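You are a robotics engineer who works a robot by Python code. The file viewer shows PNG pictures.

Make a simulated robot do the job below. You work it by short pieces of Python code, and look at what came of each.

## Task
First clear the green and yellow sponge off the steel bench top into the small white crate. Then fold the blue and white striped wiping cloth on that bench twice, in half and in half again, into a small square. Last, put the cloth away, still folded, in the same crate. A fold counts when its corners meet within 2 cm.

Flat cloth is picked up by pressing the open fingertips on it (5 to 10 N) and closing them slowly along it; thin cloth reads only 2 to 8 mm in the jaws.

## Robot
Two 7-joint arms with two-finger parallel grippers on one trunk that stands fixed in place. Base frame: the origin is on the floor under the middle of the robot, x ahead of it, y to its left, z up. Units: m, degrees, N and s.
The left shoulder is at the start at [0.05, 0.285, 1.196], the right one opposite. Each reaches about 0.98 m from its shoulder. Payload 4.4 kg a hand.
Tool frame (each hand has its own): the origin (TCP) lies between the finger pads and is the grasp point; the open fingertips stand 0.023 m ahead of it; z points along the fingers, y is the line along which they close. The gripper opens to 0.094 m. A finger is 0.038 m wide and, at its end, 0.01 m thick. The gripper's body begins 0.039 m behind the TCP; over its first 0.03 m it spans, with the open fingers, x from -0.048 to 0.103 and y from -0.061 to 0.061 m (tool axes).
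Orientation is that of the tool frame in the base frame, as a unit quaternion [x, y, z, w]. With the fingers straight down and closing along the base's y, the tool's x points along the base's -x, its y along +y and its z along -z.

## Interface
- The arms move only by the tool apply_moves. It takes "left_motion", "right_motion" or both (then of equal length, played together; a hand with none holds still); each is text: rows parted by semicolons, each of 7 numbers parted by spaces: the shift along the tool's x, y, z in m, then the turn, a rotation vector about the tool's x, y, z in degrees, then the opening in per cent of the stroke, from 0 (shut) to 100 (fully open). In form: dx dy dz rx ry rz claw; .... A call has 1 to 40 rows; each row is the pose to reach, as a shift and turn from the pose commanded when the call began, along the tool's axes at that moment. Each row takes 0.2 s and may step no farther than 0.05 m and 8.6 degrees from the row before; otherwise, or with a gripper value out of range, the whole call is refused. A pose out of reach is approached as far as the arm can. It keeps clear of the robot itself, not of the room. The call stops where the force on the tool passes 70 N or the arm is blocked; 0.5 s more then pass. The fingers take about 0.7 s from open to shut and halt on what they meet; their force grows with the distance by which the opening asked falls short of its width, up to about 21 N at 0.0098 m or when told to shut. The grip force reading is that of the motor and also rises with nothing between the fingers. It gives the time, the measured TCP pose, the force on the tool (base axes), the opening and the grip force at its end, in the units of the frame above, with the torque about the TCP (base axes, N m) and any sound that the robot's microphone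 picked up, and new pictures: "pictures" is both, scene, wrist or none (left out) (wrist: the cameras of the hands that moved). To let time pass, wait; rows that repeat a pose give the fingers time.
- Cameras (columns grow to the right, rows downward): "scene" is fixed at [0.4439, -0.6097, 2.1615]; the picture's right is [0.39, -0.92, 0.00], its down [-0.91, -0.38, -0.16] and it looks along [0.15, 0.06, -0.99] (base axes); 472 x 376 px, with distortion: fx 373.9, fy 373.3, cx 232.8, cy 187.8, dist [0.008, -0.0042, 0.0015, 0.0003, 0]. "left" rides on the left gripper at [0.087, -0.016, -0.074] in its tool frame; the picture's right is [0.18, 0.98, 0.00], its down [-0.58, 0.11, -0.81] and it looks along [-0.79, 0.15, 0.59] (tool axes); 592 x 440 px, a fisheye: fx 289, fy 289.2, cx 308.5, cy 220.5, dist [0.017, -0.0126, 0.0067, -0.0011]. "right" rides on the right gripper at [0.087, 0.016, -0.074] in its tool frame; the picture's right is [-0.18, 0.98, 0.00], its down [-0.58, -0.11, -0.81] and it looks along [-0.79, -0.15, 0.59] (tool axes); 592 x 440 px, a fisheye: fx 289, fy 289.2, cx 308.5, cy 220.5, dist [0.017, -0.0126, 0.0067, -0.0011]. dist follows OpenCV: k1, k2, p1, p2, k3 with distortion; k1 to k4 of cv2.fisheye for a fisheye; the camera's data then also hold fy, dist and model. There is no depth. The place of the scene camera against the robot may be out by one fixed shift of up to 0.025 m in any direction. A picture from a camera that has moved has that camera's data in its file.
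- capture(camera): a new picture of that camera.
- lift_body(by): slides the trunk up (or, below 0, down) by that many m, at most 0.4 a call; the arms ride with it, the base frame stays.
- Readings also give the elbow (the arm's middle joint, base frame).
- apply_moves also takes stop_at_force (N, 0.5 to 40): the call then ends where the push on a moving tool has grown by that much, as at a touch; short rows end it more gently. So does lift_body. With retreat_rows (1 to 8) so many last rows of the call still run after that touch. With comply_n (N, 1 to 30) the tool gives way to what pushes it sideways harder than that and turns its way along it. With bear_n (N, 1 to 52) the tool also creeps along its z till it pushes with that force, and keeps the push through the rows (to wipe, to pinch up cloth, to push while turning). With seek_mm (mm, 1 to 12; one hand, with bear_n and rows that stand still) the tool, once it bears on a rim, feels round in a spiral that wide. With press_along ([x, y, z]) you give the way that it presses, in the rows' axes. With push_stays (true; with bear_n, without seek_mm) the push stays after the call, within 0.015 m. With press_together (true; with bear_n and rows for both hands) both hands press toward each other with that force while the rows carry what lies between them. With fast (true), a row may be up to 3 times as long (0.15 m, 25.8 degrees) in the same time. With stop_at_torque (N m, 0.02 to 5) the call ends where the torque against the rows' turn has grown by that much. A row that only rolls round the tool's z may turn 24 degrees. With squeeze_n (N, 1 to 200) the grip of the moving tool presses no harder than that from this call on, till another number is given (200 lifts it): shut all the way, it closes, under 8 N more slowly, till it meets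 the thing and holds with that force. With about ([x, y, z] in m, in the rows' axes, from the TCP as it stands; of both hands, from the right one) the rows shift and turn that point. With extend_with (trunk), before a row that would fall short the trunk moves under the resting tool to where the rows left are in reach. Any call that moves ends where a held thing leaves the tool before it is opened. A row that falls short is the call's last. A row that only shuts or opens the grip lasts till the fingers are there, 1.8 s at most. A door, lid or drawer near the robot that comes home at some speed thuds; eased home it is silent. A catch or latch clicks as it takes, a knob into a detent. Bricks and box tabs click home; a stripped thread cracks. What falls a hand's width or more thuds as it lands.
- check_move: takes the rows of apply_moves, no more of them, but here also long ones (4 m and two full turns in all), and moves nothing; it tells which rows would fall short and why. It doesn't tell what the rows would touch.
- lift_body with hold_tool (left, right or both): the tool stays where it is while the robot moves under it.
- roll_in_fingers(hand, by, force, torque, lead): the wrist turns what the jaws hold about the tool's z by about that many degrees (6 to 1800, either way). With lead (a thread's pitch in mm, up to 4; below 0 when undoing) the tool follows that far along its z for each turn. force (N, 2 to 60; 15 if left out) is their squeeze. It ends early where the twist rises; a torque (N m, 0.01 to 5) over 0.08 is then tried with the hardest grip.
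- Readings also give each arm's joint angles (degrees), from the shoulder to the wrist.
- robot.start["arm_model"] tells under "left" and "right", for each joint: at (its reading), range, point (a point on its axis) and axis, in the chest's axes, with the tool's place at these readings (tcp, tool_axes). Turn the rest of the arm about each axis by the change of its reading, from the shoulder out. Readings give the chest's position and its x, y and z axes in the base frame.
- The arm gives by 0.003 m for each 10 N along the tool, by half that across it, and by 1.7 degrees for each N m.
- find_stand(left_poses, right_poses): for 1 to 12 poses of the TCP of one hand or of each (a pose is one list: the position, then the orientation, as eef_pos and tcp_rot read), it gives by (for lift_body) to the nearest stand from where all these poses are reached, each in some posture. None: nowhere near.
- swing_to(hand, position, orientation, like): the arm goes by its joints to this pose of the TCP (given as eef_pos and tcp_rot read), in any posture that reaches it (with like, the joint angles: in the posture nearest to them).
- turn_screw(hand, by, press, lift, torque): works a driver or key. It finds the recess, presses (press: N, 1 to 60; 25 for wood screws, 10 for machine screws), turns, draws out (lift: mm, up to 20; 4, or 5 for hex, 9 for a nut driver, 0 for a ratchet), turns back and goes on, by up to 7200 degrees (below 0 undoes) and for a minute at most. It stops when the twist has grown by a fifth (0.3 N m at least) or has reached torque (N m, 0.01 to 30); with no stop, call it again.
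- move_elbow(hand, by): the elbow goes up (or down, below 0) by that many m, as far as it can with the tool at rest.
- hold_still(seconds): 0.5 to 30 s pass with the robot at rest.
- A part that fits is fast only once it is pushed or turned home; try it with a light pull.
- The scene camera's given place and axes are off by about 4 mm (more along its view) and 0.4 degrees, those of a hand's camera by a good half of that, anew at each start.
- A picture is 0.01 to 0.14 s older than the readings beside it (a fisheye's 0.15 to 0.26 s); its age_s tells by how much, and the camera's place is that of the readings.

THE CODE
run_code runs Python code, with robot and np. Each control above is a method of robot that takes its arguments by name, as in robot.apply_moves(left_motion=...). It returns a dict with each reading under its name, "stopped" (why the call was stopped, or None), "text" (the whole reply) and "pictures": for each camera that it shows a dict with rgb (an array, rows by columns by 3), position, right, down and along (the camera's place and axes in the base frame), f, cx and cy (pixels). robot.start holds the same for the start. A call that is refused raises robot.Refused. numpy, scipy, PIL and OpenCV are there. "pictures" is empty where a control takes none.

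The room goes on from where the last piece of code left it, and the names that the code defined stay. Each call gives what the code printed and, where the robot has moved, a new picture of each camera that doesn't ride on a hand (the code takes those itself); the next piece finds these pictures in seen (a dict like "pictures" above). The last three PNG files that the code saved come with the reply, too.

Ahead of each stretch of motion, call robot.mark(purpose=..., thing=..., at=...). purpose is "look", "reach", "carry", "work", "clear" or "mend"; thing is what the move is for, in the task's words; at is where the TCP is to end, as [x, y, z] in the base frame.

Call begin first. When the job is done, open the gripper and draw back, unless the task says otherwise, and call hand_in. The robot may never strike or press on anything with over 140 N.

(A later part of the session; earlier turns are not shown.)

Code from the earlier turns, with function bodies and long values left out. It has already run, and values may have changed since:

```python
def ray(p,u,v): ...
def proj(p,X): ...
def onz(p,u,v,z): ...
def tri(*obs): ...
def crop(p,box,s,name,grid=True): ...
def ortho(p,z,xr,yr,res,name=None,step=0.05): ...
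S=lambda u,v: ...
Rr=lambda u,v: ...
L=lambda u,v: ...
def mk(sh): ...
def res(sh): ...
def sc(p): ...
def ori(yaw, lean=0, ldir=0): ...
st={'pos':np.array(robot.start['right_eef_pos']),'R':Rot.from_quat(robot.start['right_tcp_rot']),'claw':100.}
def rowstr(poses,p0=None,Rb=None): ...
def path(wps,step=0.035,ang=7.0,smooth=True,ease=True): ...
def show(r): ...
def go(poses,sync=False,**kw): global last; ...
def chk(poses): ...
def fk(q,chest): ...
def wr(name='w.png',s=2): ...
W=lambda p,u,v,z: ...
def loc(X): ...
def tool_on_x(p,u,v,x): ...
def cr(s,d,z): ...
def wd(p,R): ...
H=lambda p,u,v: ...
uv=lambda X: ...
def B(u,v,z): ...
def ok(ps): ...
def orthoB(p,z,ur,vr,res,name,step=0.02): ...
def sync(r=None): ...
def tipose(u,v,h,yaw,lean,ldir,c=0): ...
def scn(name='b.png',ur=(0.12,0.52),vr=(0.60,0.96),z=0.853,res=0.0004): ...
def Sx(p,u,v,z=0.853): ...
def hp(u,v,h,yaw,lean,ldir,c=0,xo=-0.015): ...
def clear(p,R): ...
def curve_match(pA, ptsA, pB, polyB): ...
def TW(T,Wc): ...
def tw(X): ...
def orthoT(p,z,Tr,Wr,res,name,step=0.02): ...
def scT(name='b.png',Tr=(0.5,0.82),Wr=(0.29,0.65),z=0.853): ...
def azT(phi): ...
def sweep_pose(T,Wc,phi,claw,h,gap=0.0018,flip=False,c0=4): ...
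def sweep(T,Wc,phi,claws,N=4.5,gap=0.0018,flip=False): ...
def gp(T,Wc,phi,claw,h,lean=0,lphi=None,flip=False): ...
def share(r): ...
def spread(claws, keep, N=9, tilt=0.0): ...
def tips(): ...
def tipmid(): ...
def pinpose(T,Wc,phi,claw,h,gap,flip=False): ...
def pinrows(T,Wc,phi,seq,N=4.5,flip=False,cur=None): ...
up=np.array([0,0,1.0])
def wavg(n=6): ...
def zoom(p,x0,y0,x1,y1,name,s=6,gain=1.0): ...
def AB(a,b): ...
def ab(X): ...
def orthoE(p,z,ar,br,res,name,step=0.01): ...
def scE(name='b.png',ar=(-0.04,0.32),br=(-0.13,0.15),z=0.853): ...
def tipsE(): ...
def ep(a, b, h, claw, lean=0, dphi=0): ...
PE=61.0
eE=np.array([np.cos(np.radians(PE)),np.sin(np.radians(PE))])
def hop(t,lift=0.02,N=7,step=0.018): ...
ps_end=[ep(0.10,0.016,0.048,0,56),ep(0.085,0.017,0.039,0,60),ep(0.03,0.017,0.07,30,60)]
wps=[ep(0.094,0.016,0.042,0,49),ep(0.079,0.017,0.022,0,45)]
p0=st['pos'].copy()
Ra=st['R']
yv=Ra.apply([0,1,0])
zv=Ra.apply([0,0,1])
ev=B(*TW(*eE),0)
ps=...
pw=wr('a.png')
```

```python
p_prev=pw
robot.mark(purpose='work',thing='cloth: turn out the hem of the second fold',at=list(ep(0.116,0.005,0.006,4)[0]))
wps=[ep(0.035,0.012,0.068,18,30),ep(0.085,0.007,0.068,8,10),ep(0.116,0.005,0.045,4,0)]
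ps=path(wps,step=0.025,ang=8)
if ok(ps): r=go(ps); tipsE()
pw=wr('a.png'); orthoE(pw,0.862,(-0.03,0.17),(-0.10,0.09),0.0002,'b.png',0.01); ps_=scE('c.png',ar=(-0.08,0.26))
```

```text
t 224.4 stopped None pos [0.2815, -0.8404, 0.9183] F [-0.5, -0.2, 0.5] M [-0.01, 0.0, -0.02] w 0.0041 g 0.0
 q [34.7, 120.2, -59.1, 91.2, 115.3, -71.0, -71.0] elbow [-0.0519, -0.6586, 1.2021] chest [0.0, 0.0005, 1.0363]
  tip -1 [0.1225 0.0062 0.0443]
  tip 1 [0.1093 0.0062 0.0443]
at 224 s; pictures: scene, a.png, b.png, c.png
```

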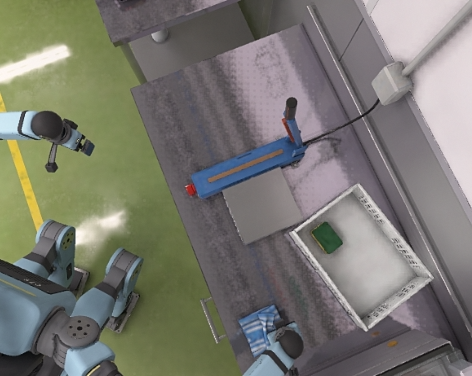

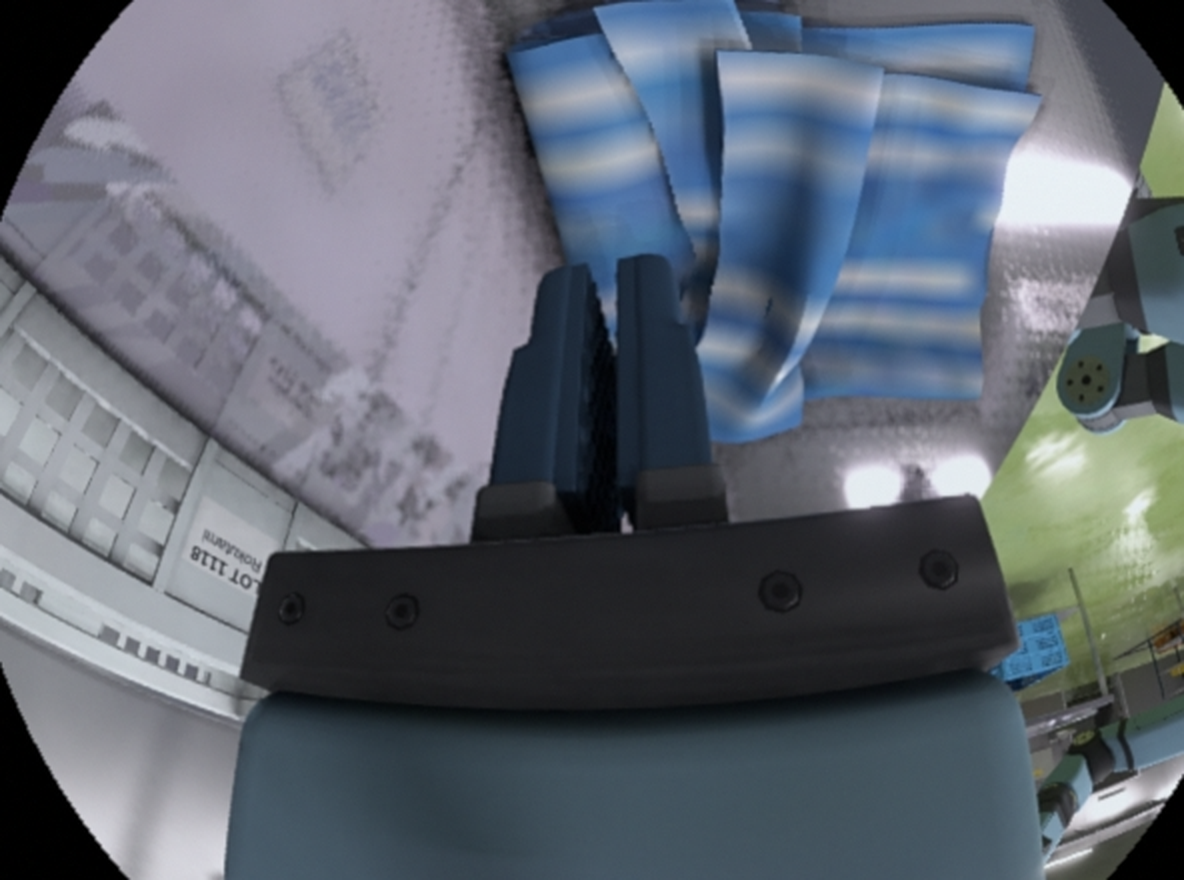

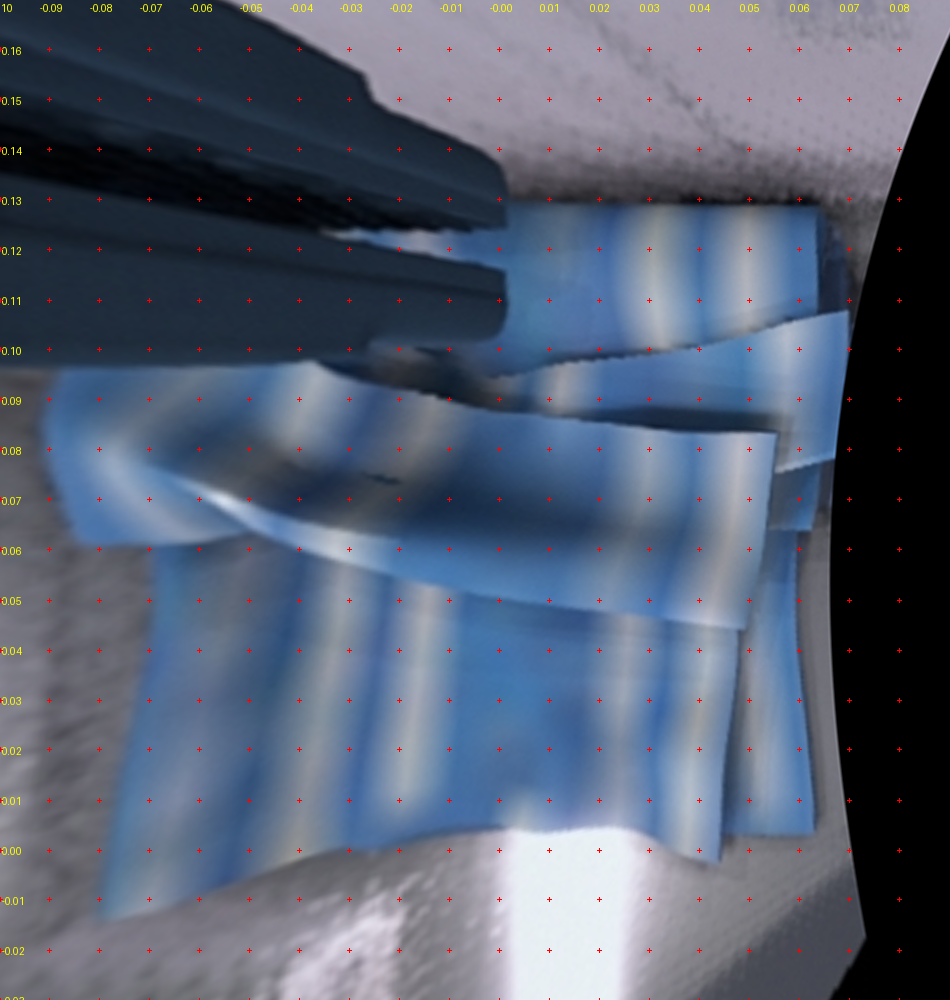

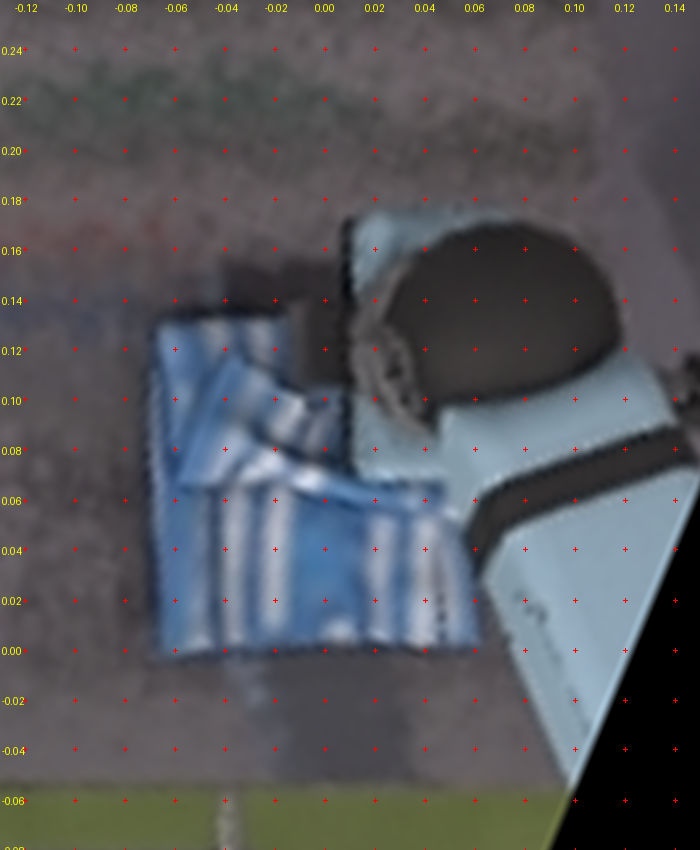

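```python
PIN=AB(0.1228,0.005); PHN=PE+180
def gapf(c,g=0.003): return min(g,0.075*(0.094*c/100+0.009))
t=pinpose(*PIN,PHN,3,0.007,gapf(3),True)
ps=path([t],step=0.012)
if ok(ps):
    r=go(ps)
    r=go([t]*3,bear_n=5,sync=True); share(r); tipsE()
    pw=wr('b.png')
    seq=[(c,gapf(c)) for c in (10,18,26,34,42,50,50)]
    r=pinrows(*PIN,PHN,seq,N=5,flip=True,cur=(3,gapf(3))); tipsE()
pw=wr('a.png'); ps_=scE('c.png',ar=(-0.08,0.26))
```

```text
t 226.3 stopped None pos [0.284, -0.8409, 0.8806] F [-0.1, -0.3, 1.4] M [-0.01, -0.03, 0.01] w 0.0034 g 0.5
 q [33.3, 116.3, -60.5, 88.7, 115.5, -72.5, -71.5] elbow [-0.0354, -0.6672, 1.1843] chest [0.0, 0.0005, 1.0363]
t 227.9 stopped None pos [0.2831, -0.841, 0.8771] F [0.2, 0.0, 1.2] M [-0.02, -0.01, 0.01] w 0.0037 g 0.1
 q [33.3, 116.2, -60.8, 88.8, 115.3, -72.0, -71.4] elbow [-0.036, -0.6684, 1.1831] chest [-0.0001, 0.0006, 1.0364]
 synced; err 0.0046

F tool [-0.14 -0.05 -1.21] centre of load x,y 0.0091 -0.0167 half span 0.0063 y axis phi -119
  tip -1 [0.1219 0.0056 0.0027]
  tip 1 [0.1092 0.0056 0.0037]
t 229.7 stopped None pos [0.2678, -0.8256, 0.877] F [0.5, -0.2, 3.7] M [-0.04, -0.1, -0.01] w 0.0475 g 0.4
 q [35.0, 119.2, -63.8, 93.4, 115.5, -68.6, -70.9] elbow [-0.052, -0.6607, 1.1958] chest [-0.0002, 0.0008, 1.0363]
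 synced; err 0.0015

F tool [-0.21 -0.3  -3.72] centre of load x,y -0.01 -0.0248 half span 0.0283 y axis phi -119
  tip -1 [0.7358 0.5046 0.8526]
  tip 1 [0.7086 0.4551 0.8555]
  tip -1 [0.1227 0.0052 0.0016]
  tip 1 [0.0663 0.0054 0.0045]
at 230 s; pictures: scene, b.png, a.png, c.png
```

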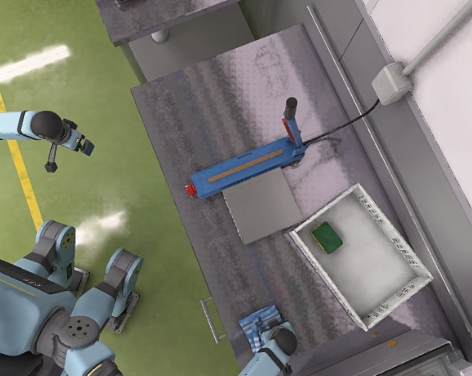

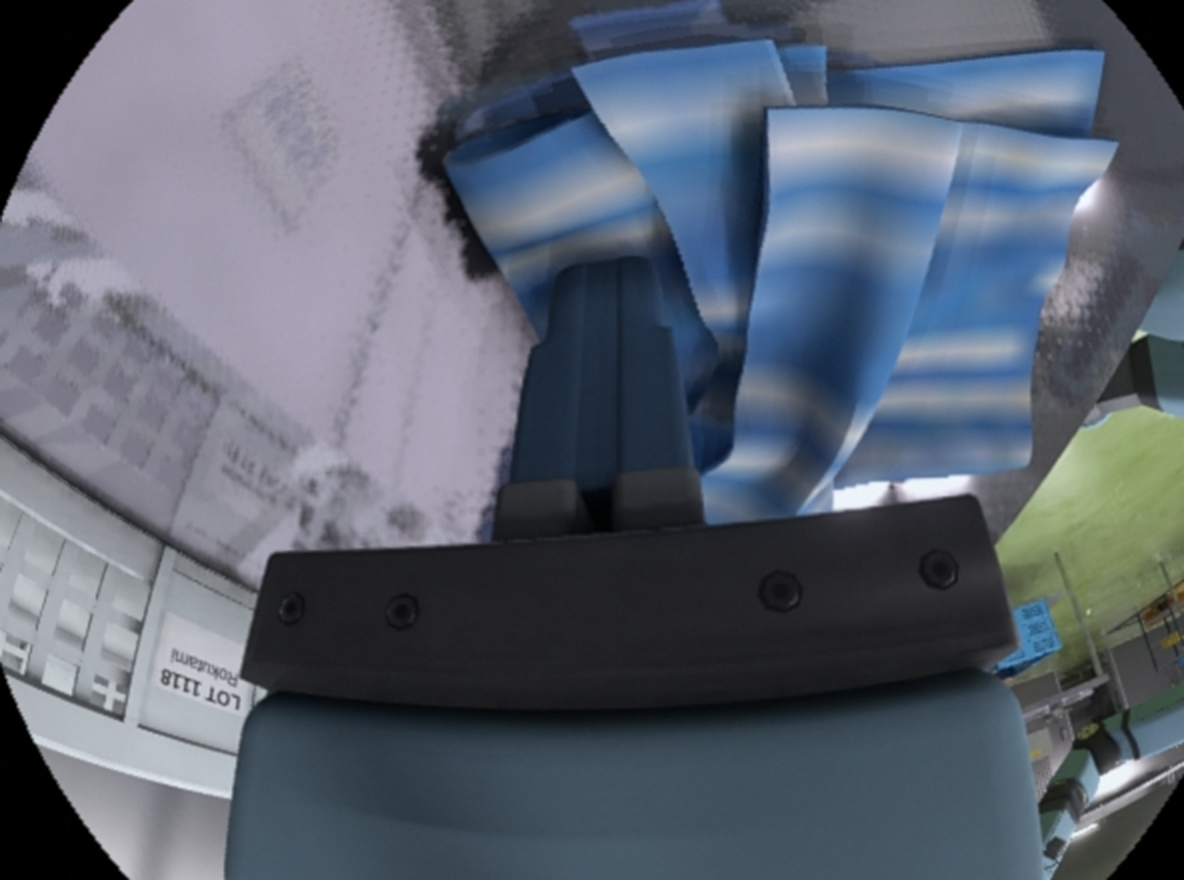

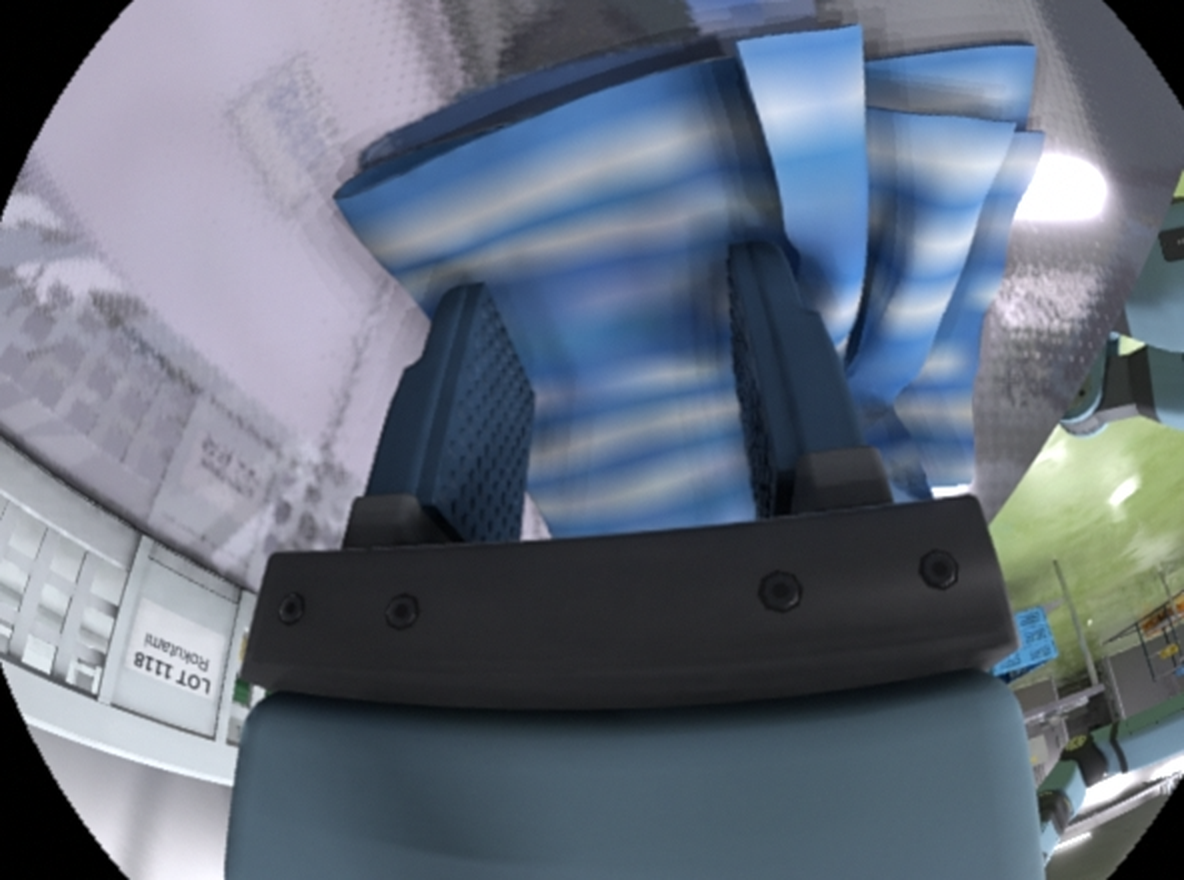

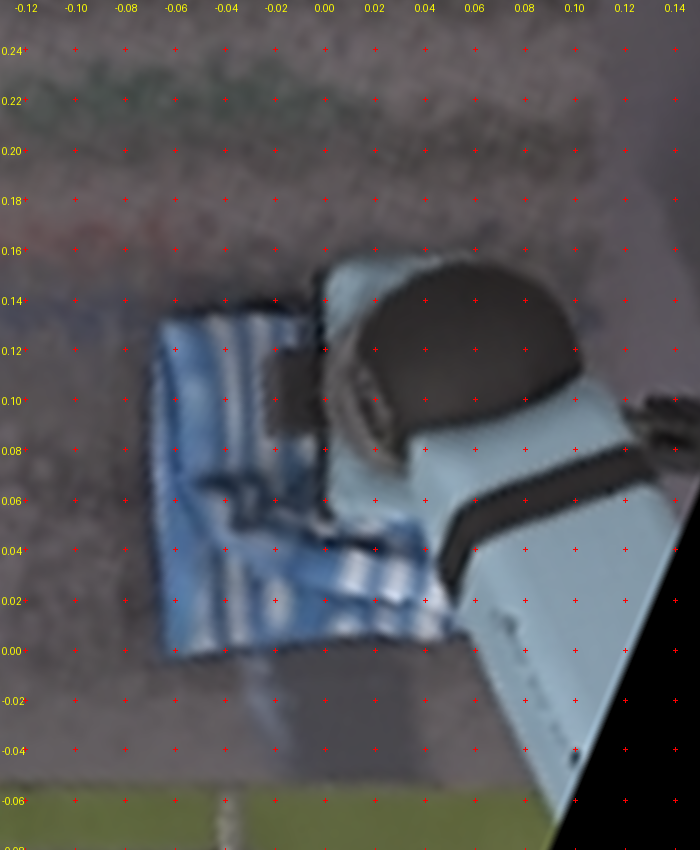

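```python
seq=[(c,gapf(c)) for c in (58,66,74,82,90,96,100,100)]
r=pinrows(*PIN,PHN,seq,N=5,flip=True,cur=(50,gapf(50))); tipsE()
pw=wr('a.png'); orthoE(pw,0.856,(-0.04,0.16),(-0.10,0.09),0.0002,'b.png',0.01); ps_=scE('c.png',ar=(-0.08,0.26))
```

```text
t 231.6 stopped None pos [0.2504, -0.8093, 0.8769] F [0.2, -0.6, 3.7] M [-0.12, -0.12, -0.02] w 0.0936 g 0.2
 q [36.4, 122.5, -66.5, 98.4, 115.2, -65.1, -69.4] elbow [-0.0659, -0.6499, 1.2092] chest [-0.0001, 0.0008, 1.0363]
 synced; err 0.001

F tool [ 0.28 -0.46 -3.71] centre of load x,y -0.0019 -0.0428 half span 0.0513 y axis phi -119
  tip -1 [0.7366 0.504  0.8525]
  tip 1 [0.6863 0.4145 0.8553]
  tip -1 [0.1226 0.0062 0.0015]
  tip 1 [0.0199 0.0056 0.0043]
at 232 s; pictures: scene, a.png, b.png, c.png
```

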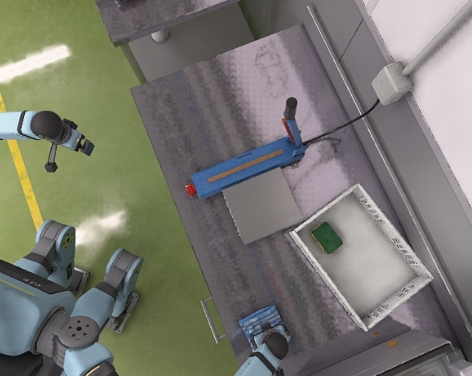

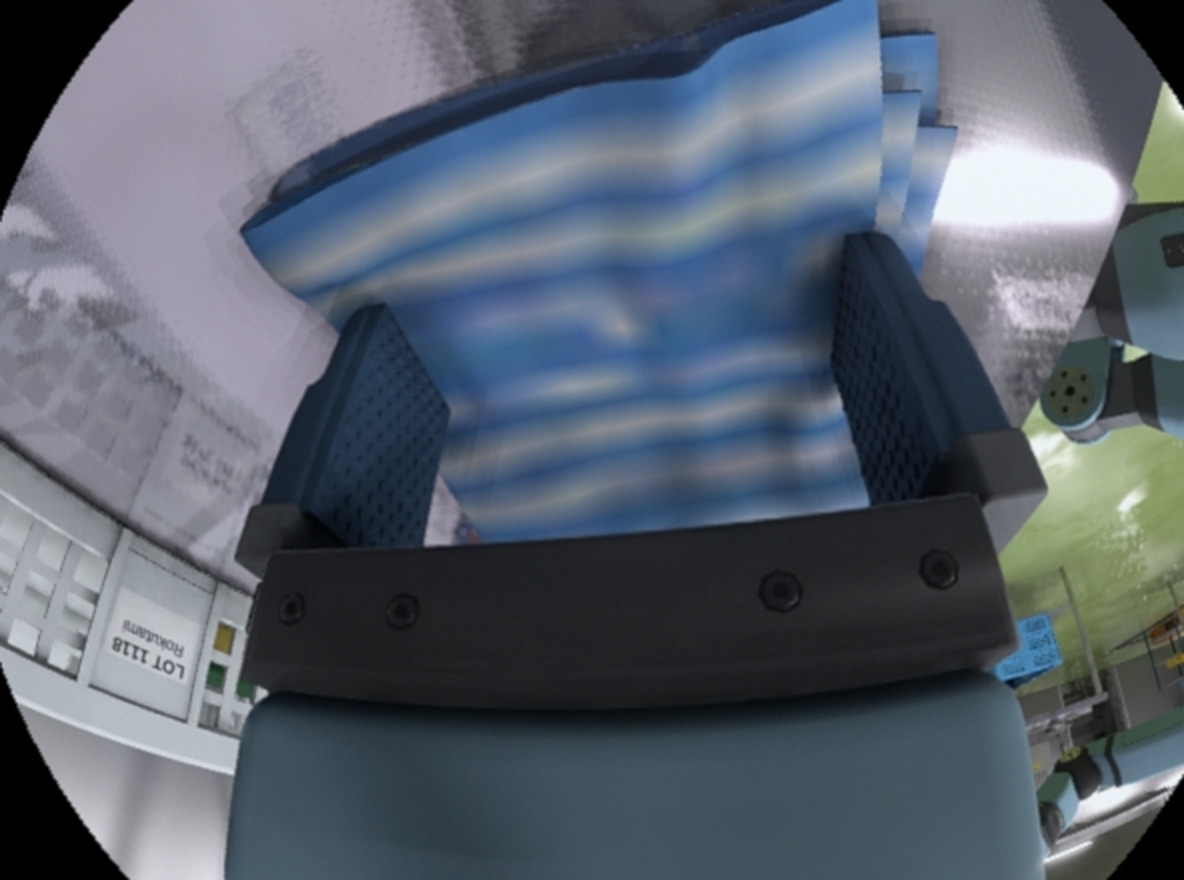

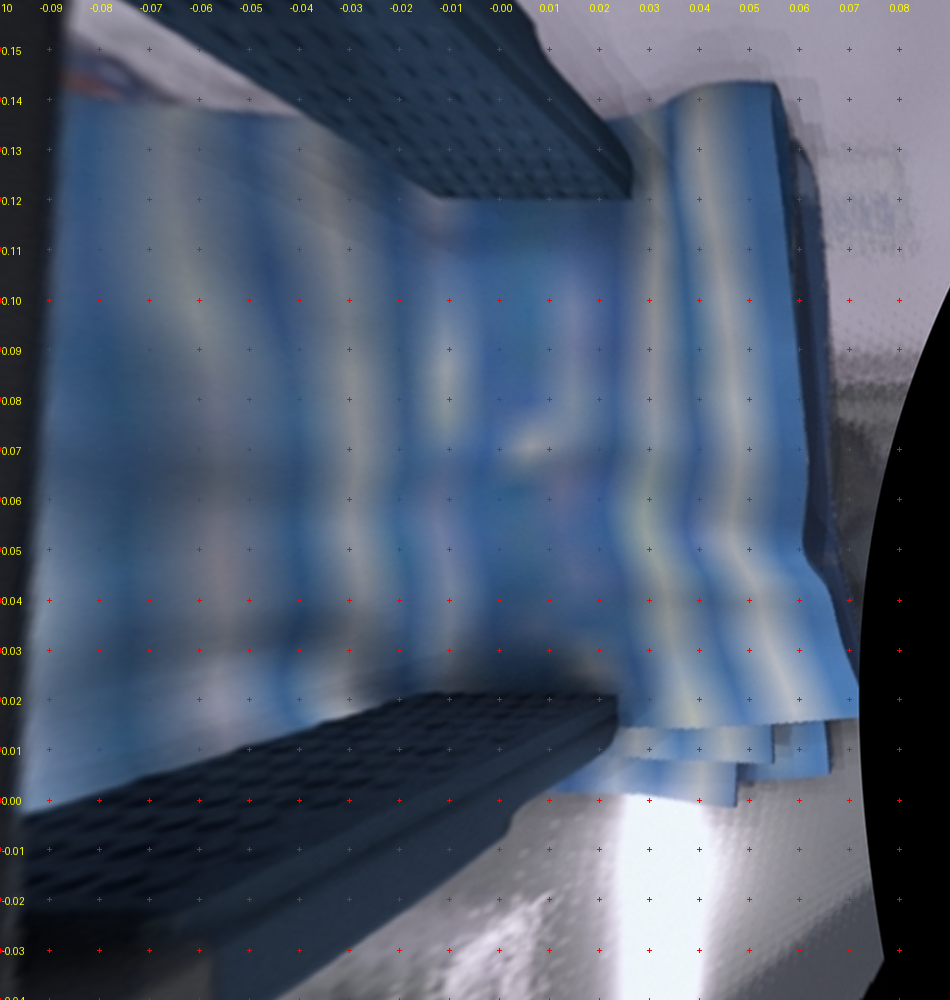

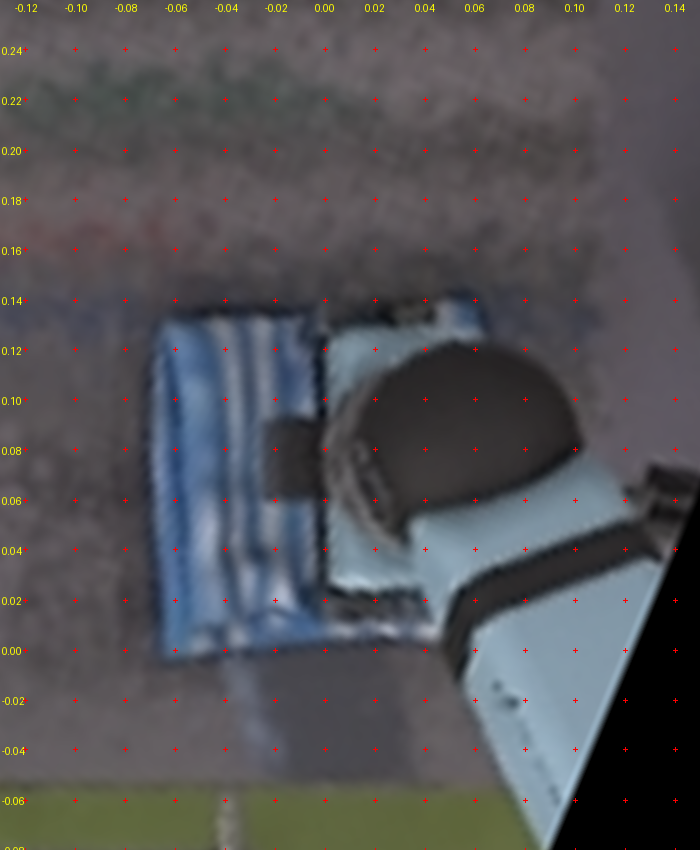

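```python
p_prev=pw
p0=st['pos'].copy(); Ra=st['R']
t=ep(0.055,0.022,0.05,70)
robot.mark(purpose='clear',thing='cloth: folded square',at=list(t[0]))
ps=path([(p0+up*0.025,Ra,100),t],step=0.02)
if ok(ps): r=go(ps); tipsE()
pw=wr('a.png'); orthoE(pw,0.856,(-0.04,0.16),(-0.10,0.10),0.0002,'b.png',0.01); ps_=scE('c.png',ar=(-0.08,0.26))
```

```text
t 232.9 stopped None pos [0.2284, -0.8094, 0.9237] F [-0.1, -0.3, 0.3] M [0.02, 0.0, 0.0] w 0.0656 g 0.0
 q [38.8, 127.7, -65.8, 100.0, 116.8, -68.2, -72.1] elbow [-0.0966, -0.6289, 1.2298] chest [0.0, 0.0005, 1.0363]
  tip -1 [0.0932 0.0213 0.0492]
  tip 1 [0.0186 0.0216 0.0502]
at 233 s; pictures: scene, a.png, b.png, c.png
```

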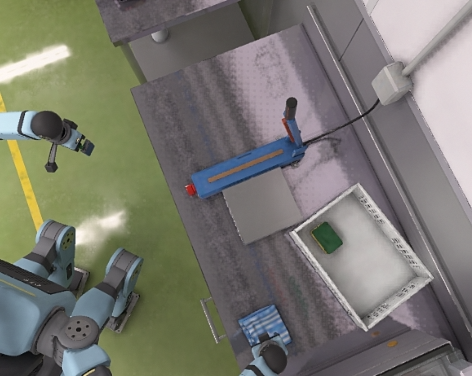

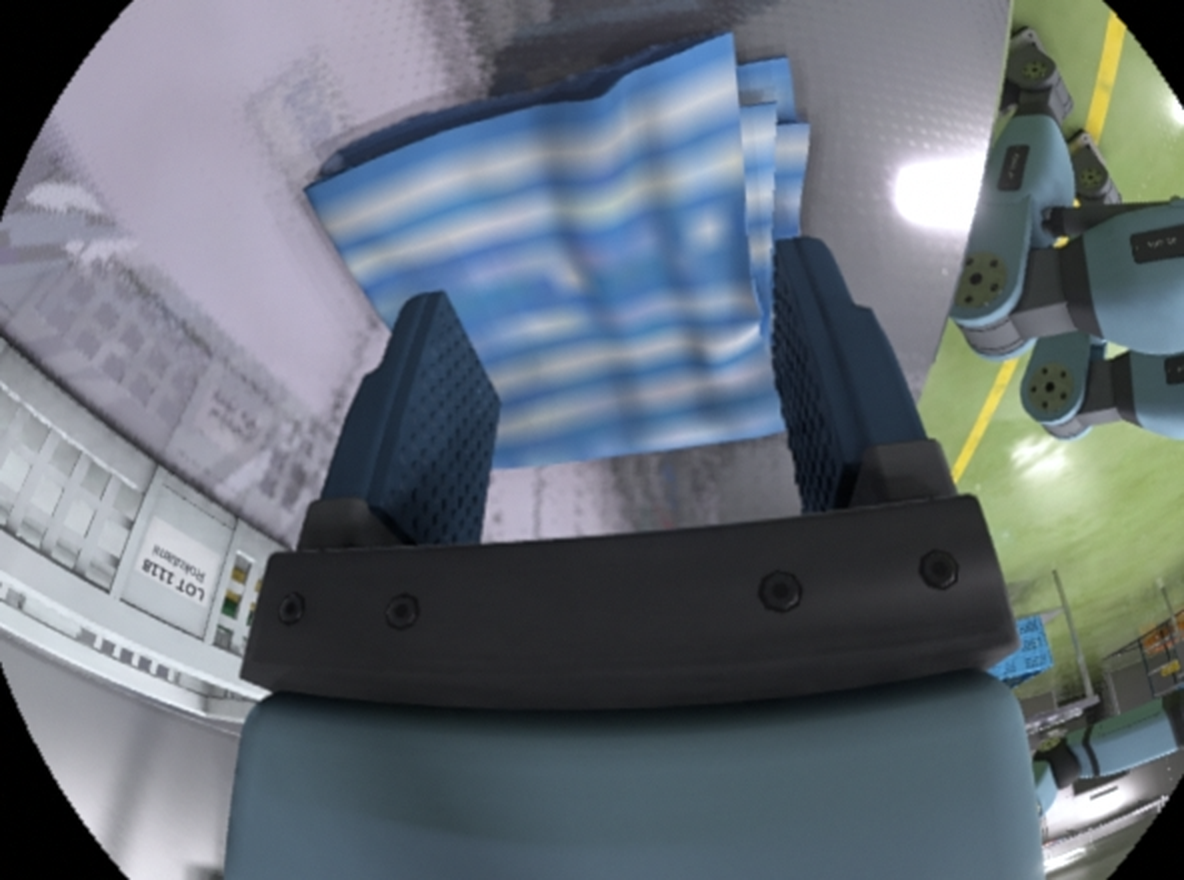

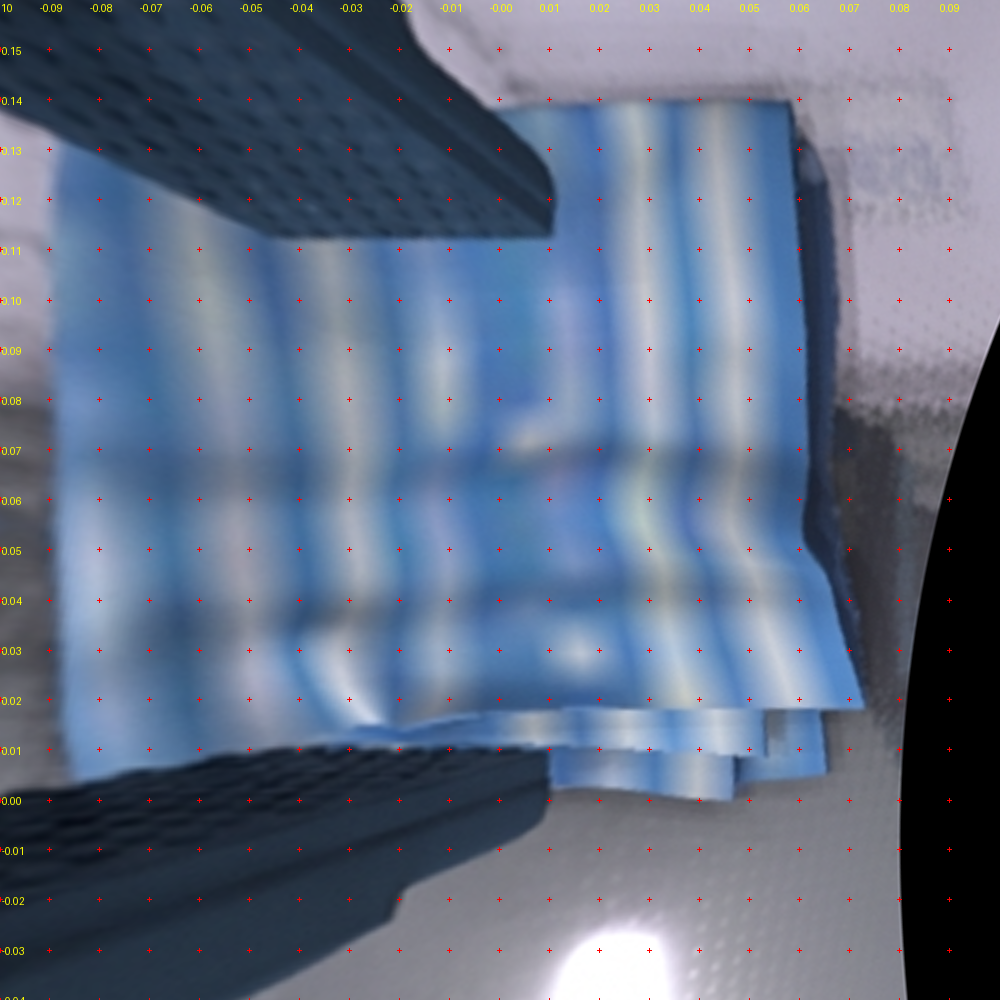

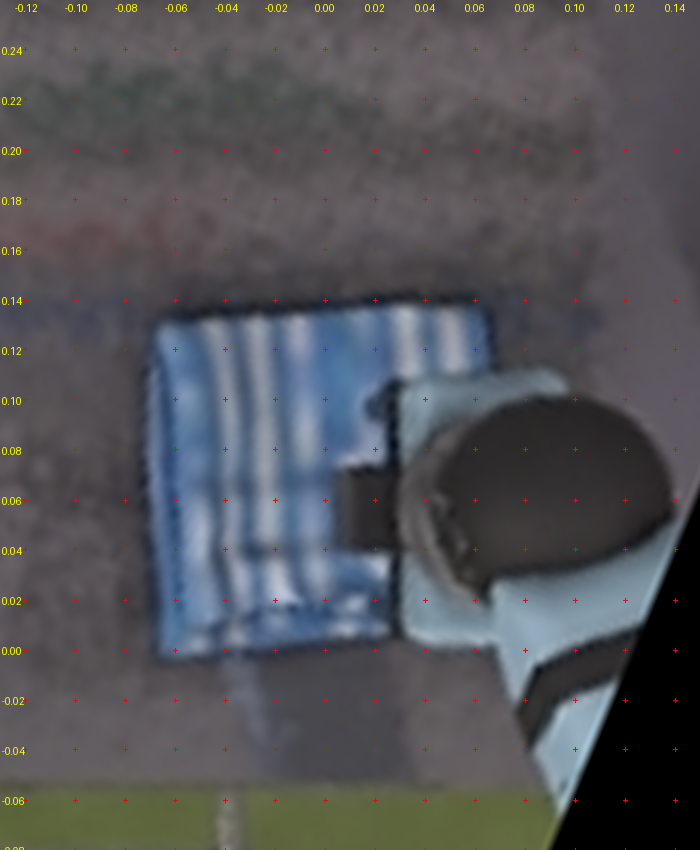

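```python
for n,a,b in [('A',(920,91),(775,102)),('C',(957,127),(809,124)),('D',(935,33),(787,58)),('fold',(242,231),(305,188)),('kinkB',(690,73),(600,97))]:
    X,e=tri(H(p_prev,*a),H(pw,*b)); print(n,ab(X),e)
print('B',[ab(W(pw,733,33,z)) for z in (0.856,0.862,0.868)])
print(ab(pw['position']))
pa=wavg(4); zoom(pa,500,0,900,460,'a.png',5,1.2)
```

```text
A [0.0105 0.0561 0.0102] [0.0006, 0.0006]
C [0.0016 0.0488 0.0093] [0.0005, 0.0005]
D [0.006  0.0659 0.0058] [0.0005, 0.0005]
fold [0.1253 0.064  0.0252] [0.0013, 0.0013]
kinkB [0.051  0.0664 0.0218] [0.0, 0.0]
B [array([0.0184, 0.0728, 0.005 ]), array([0.0194, 0.0743, 0.011 ]), array([0.0203, 0.0758, 0.017 ])]
[0.0409 0.1096 0.147 ]
at 233 s; pictures: a.png
```

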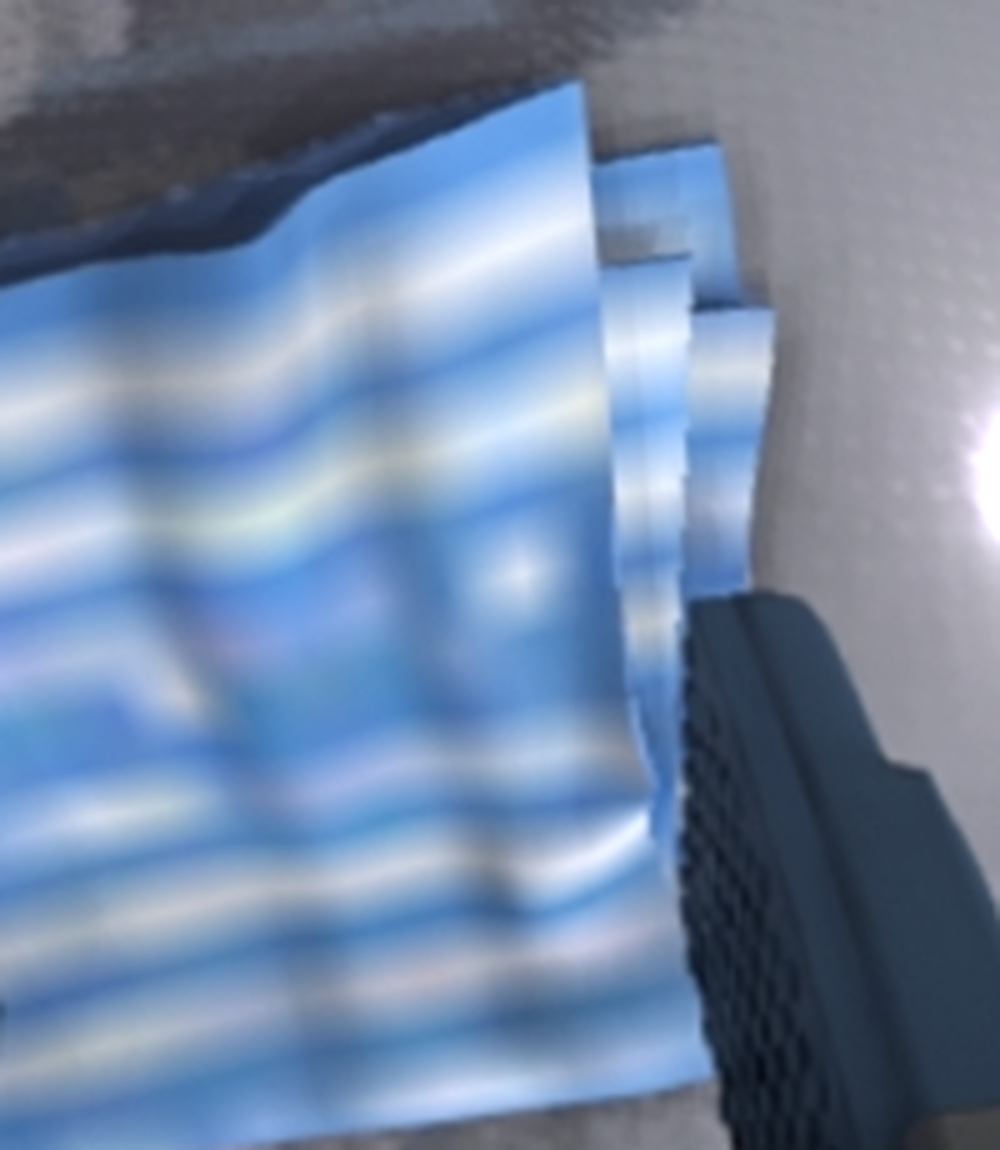

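```python
p_prev=pw
PIN=AB(-0.002,0.039); PHB=139
t=pinpose(*PIN,PHB,44,0.026,0.0008,True)
robot.mark(purpose='work',thing='cloth: slide the top corner back onto the others',at=list(pinpose(*PIN,PHB,44,0.002,0.0008,True)[0]))
ps=path([t],ang=8.3)
if ok(ps): r=go(ps); tipsE()
pw=wr('a.png'); orthoE(pw,0.858,(-0.03,0.16),(-0.10,0.10),0.0002,'b.png',0.01); ps_=scE('c.png',ar=(-0.08,0.26))
```

```text
t 236.2 stopped None pos [0.1967, -0.7685, 0.8988] F [0.0, 0.6, -0.1] M [-0.02, 0.01, -0.01] w 0.0413 g 0.1
 q [20.4, 137.8, -68.9, 109.4, 133.5, -48.3, 20.4] elbow [-0.0435, -0.5809, 1.3168] chest [0.0004, 0.0003, 1.0357]
  tip -1 [-0.0001  0.0389  0.0244]
  tip 1 [ 0.0099 -0.0104  0.0252]
at 236 s; pictures: scene, a.png, b.png, c.png
```

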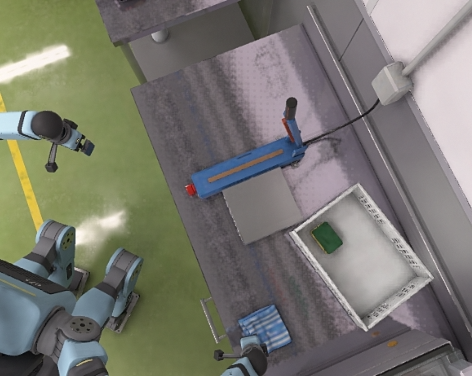

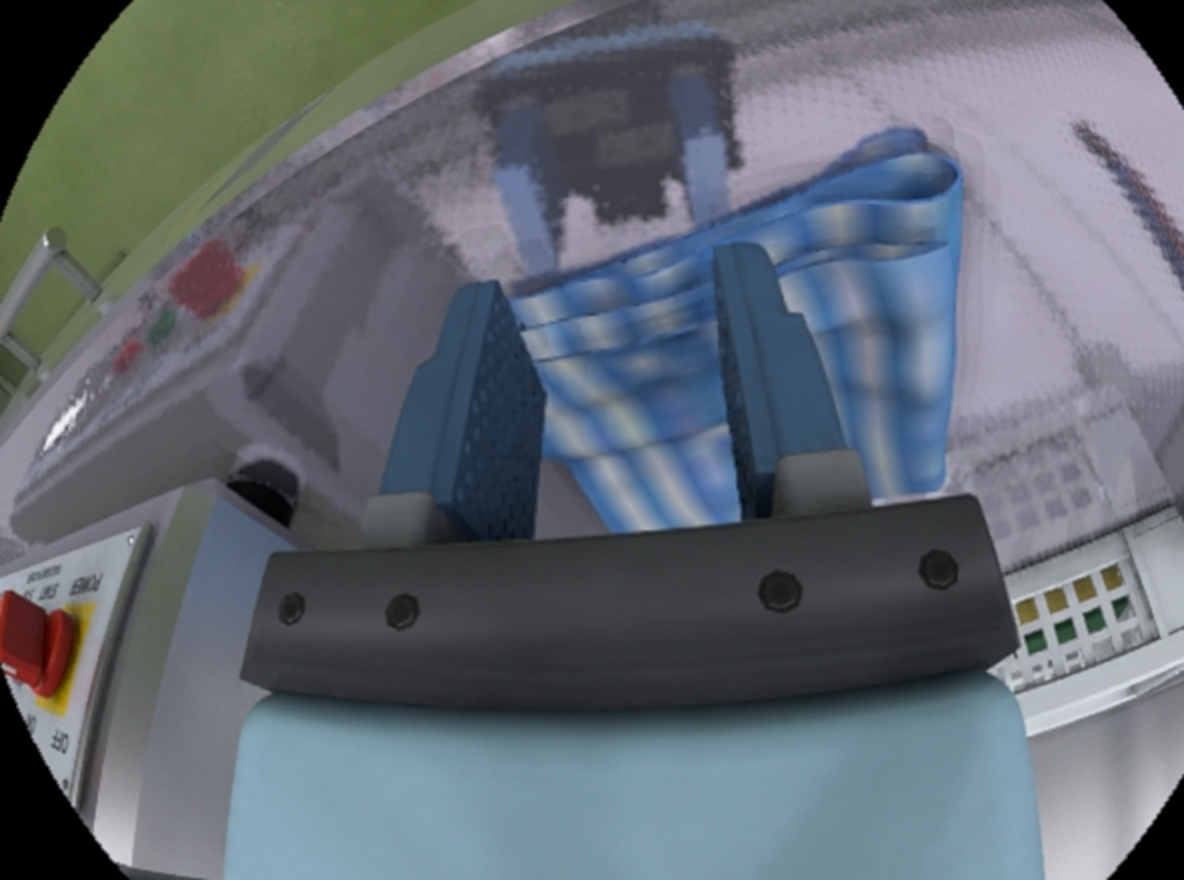

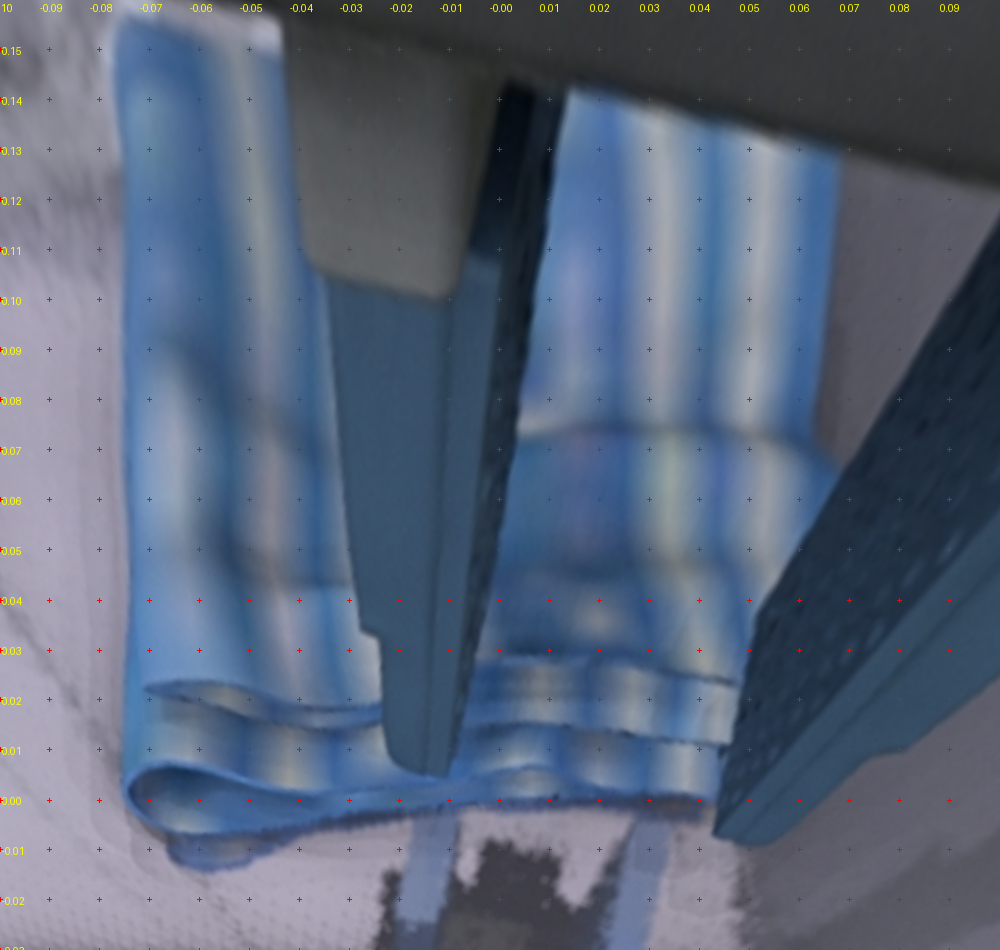

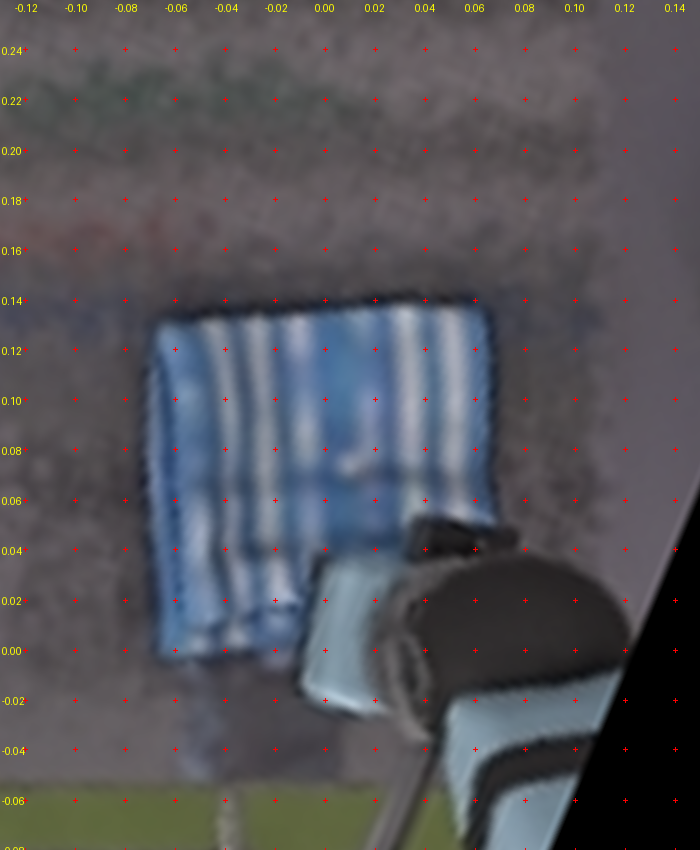

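```python
PIN=AB(-0.0035,0.039)
t=pinpose(*PIN,PHB,44,0.003,0.0008,True)
ps=[pinpose(*PIN,PHB,44,h,0.0008,True) for h in (0.022,0.014,0.007)]+[t]
if ok(ps):
    r=go(ps)
    r=go([t]*4,bear_n=6,sync=True); share(r); tipsE()
pw=wr('a.png'); orthoE(pw,0.855,(-0.03,0.16),(-0.10,0.10),0.0002,'b.png',0.01); ps_=scE('c.png',ar=(-0.08,0.26))
```

```text
t 237.3 stopped None pos [0.1967, -0.7669, 0.8767] F [-1.1, -0.7, 3.4] M [-0.07, 0.0, 0.03] w 0.0413 g 0.0
 q [19.9, 135.8, -70.1, 109.6, 132.1, -45.9, 21.2] elbow [-0.0423, -0.5878, 1.3086] chest [0.0003, 0.0004, 1.0358]
t 238.3 stopped None pos [0.1966, -0.7668, 0.8764] F [-0.4, 0.8, 5.4] M [-0.07, -0.06, 0.0] w 0.0413 g 0.0
 q [19.9, 135.8, -70.2, 109.6, 131.9, -45.7, 21.4] elbow [-0.04, -0.5883, 1.3085] chest [0.0002, 0.0008, 1.0358]
 synced; err 0.0025

F tool [ 0.92  0.18 -5.39] centre of load x,y -0.0209 0.0013 half span 0.0252 y axis phi 139
  tip -1 [-0.0014  0.0378  0.0021]
  tip 1 [ 0.0088 -0.0114  0.0027]
at 238 s; pictures: scene, a.png, b.png, c.png
```

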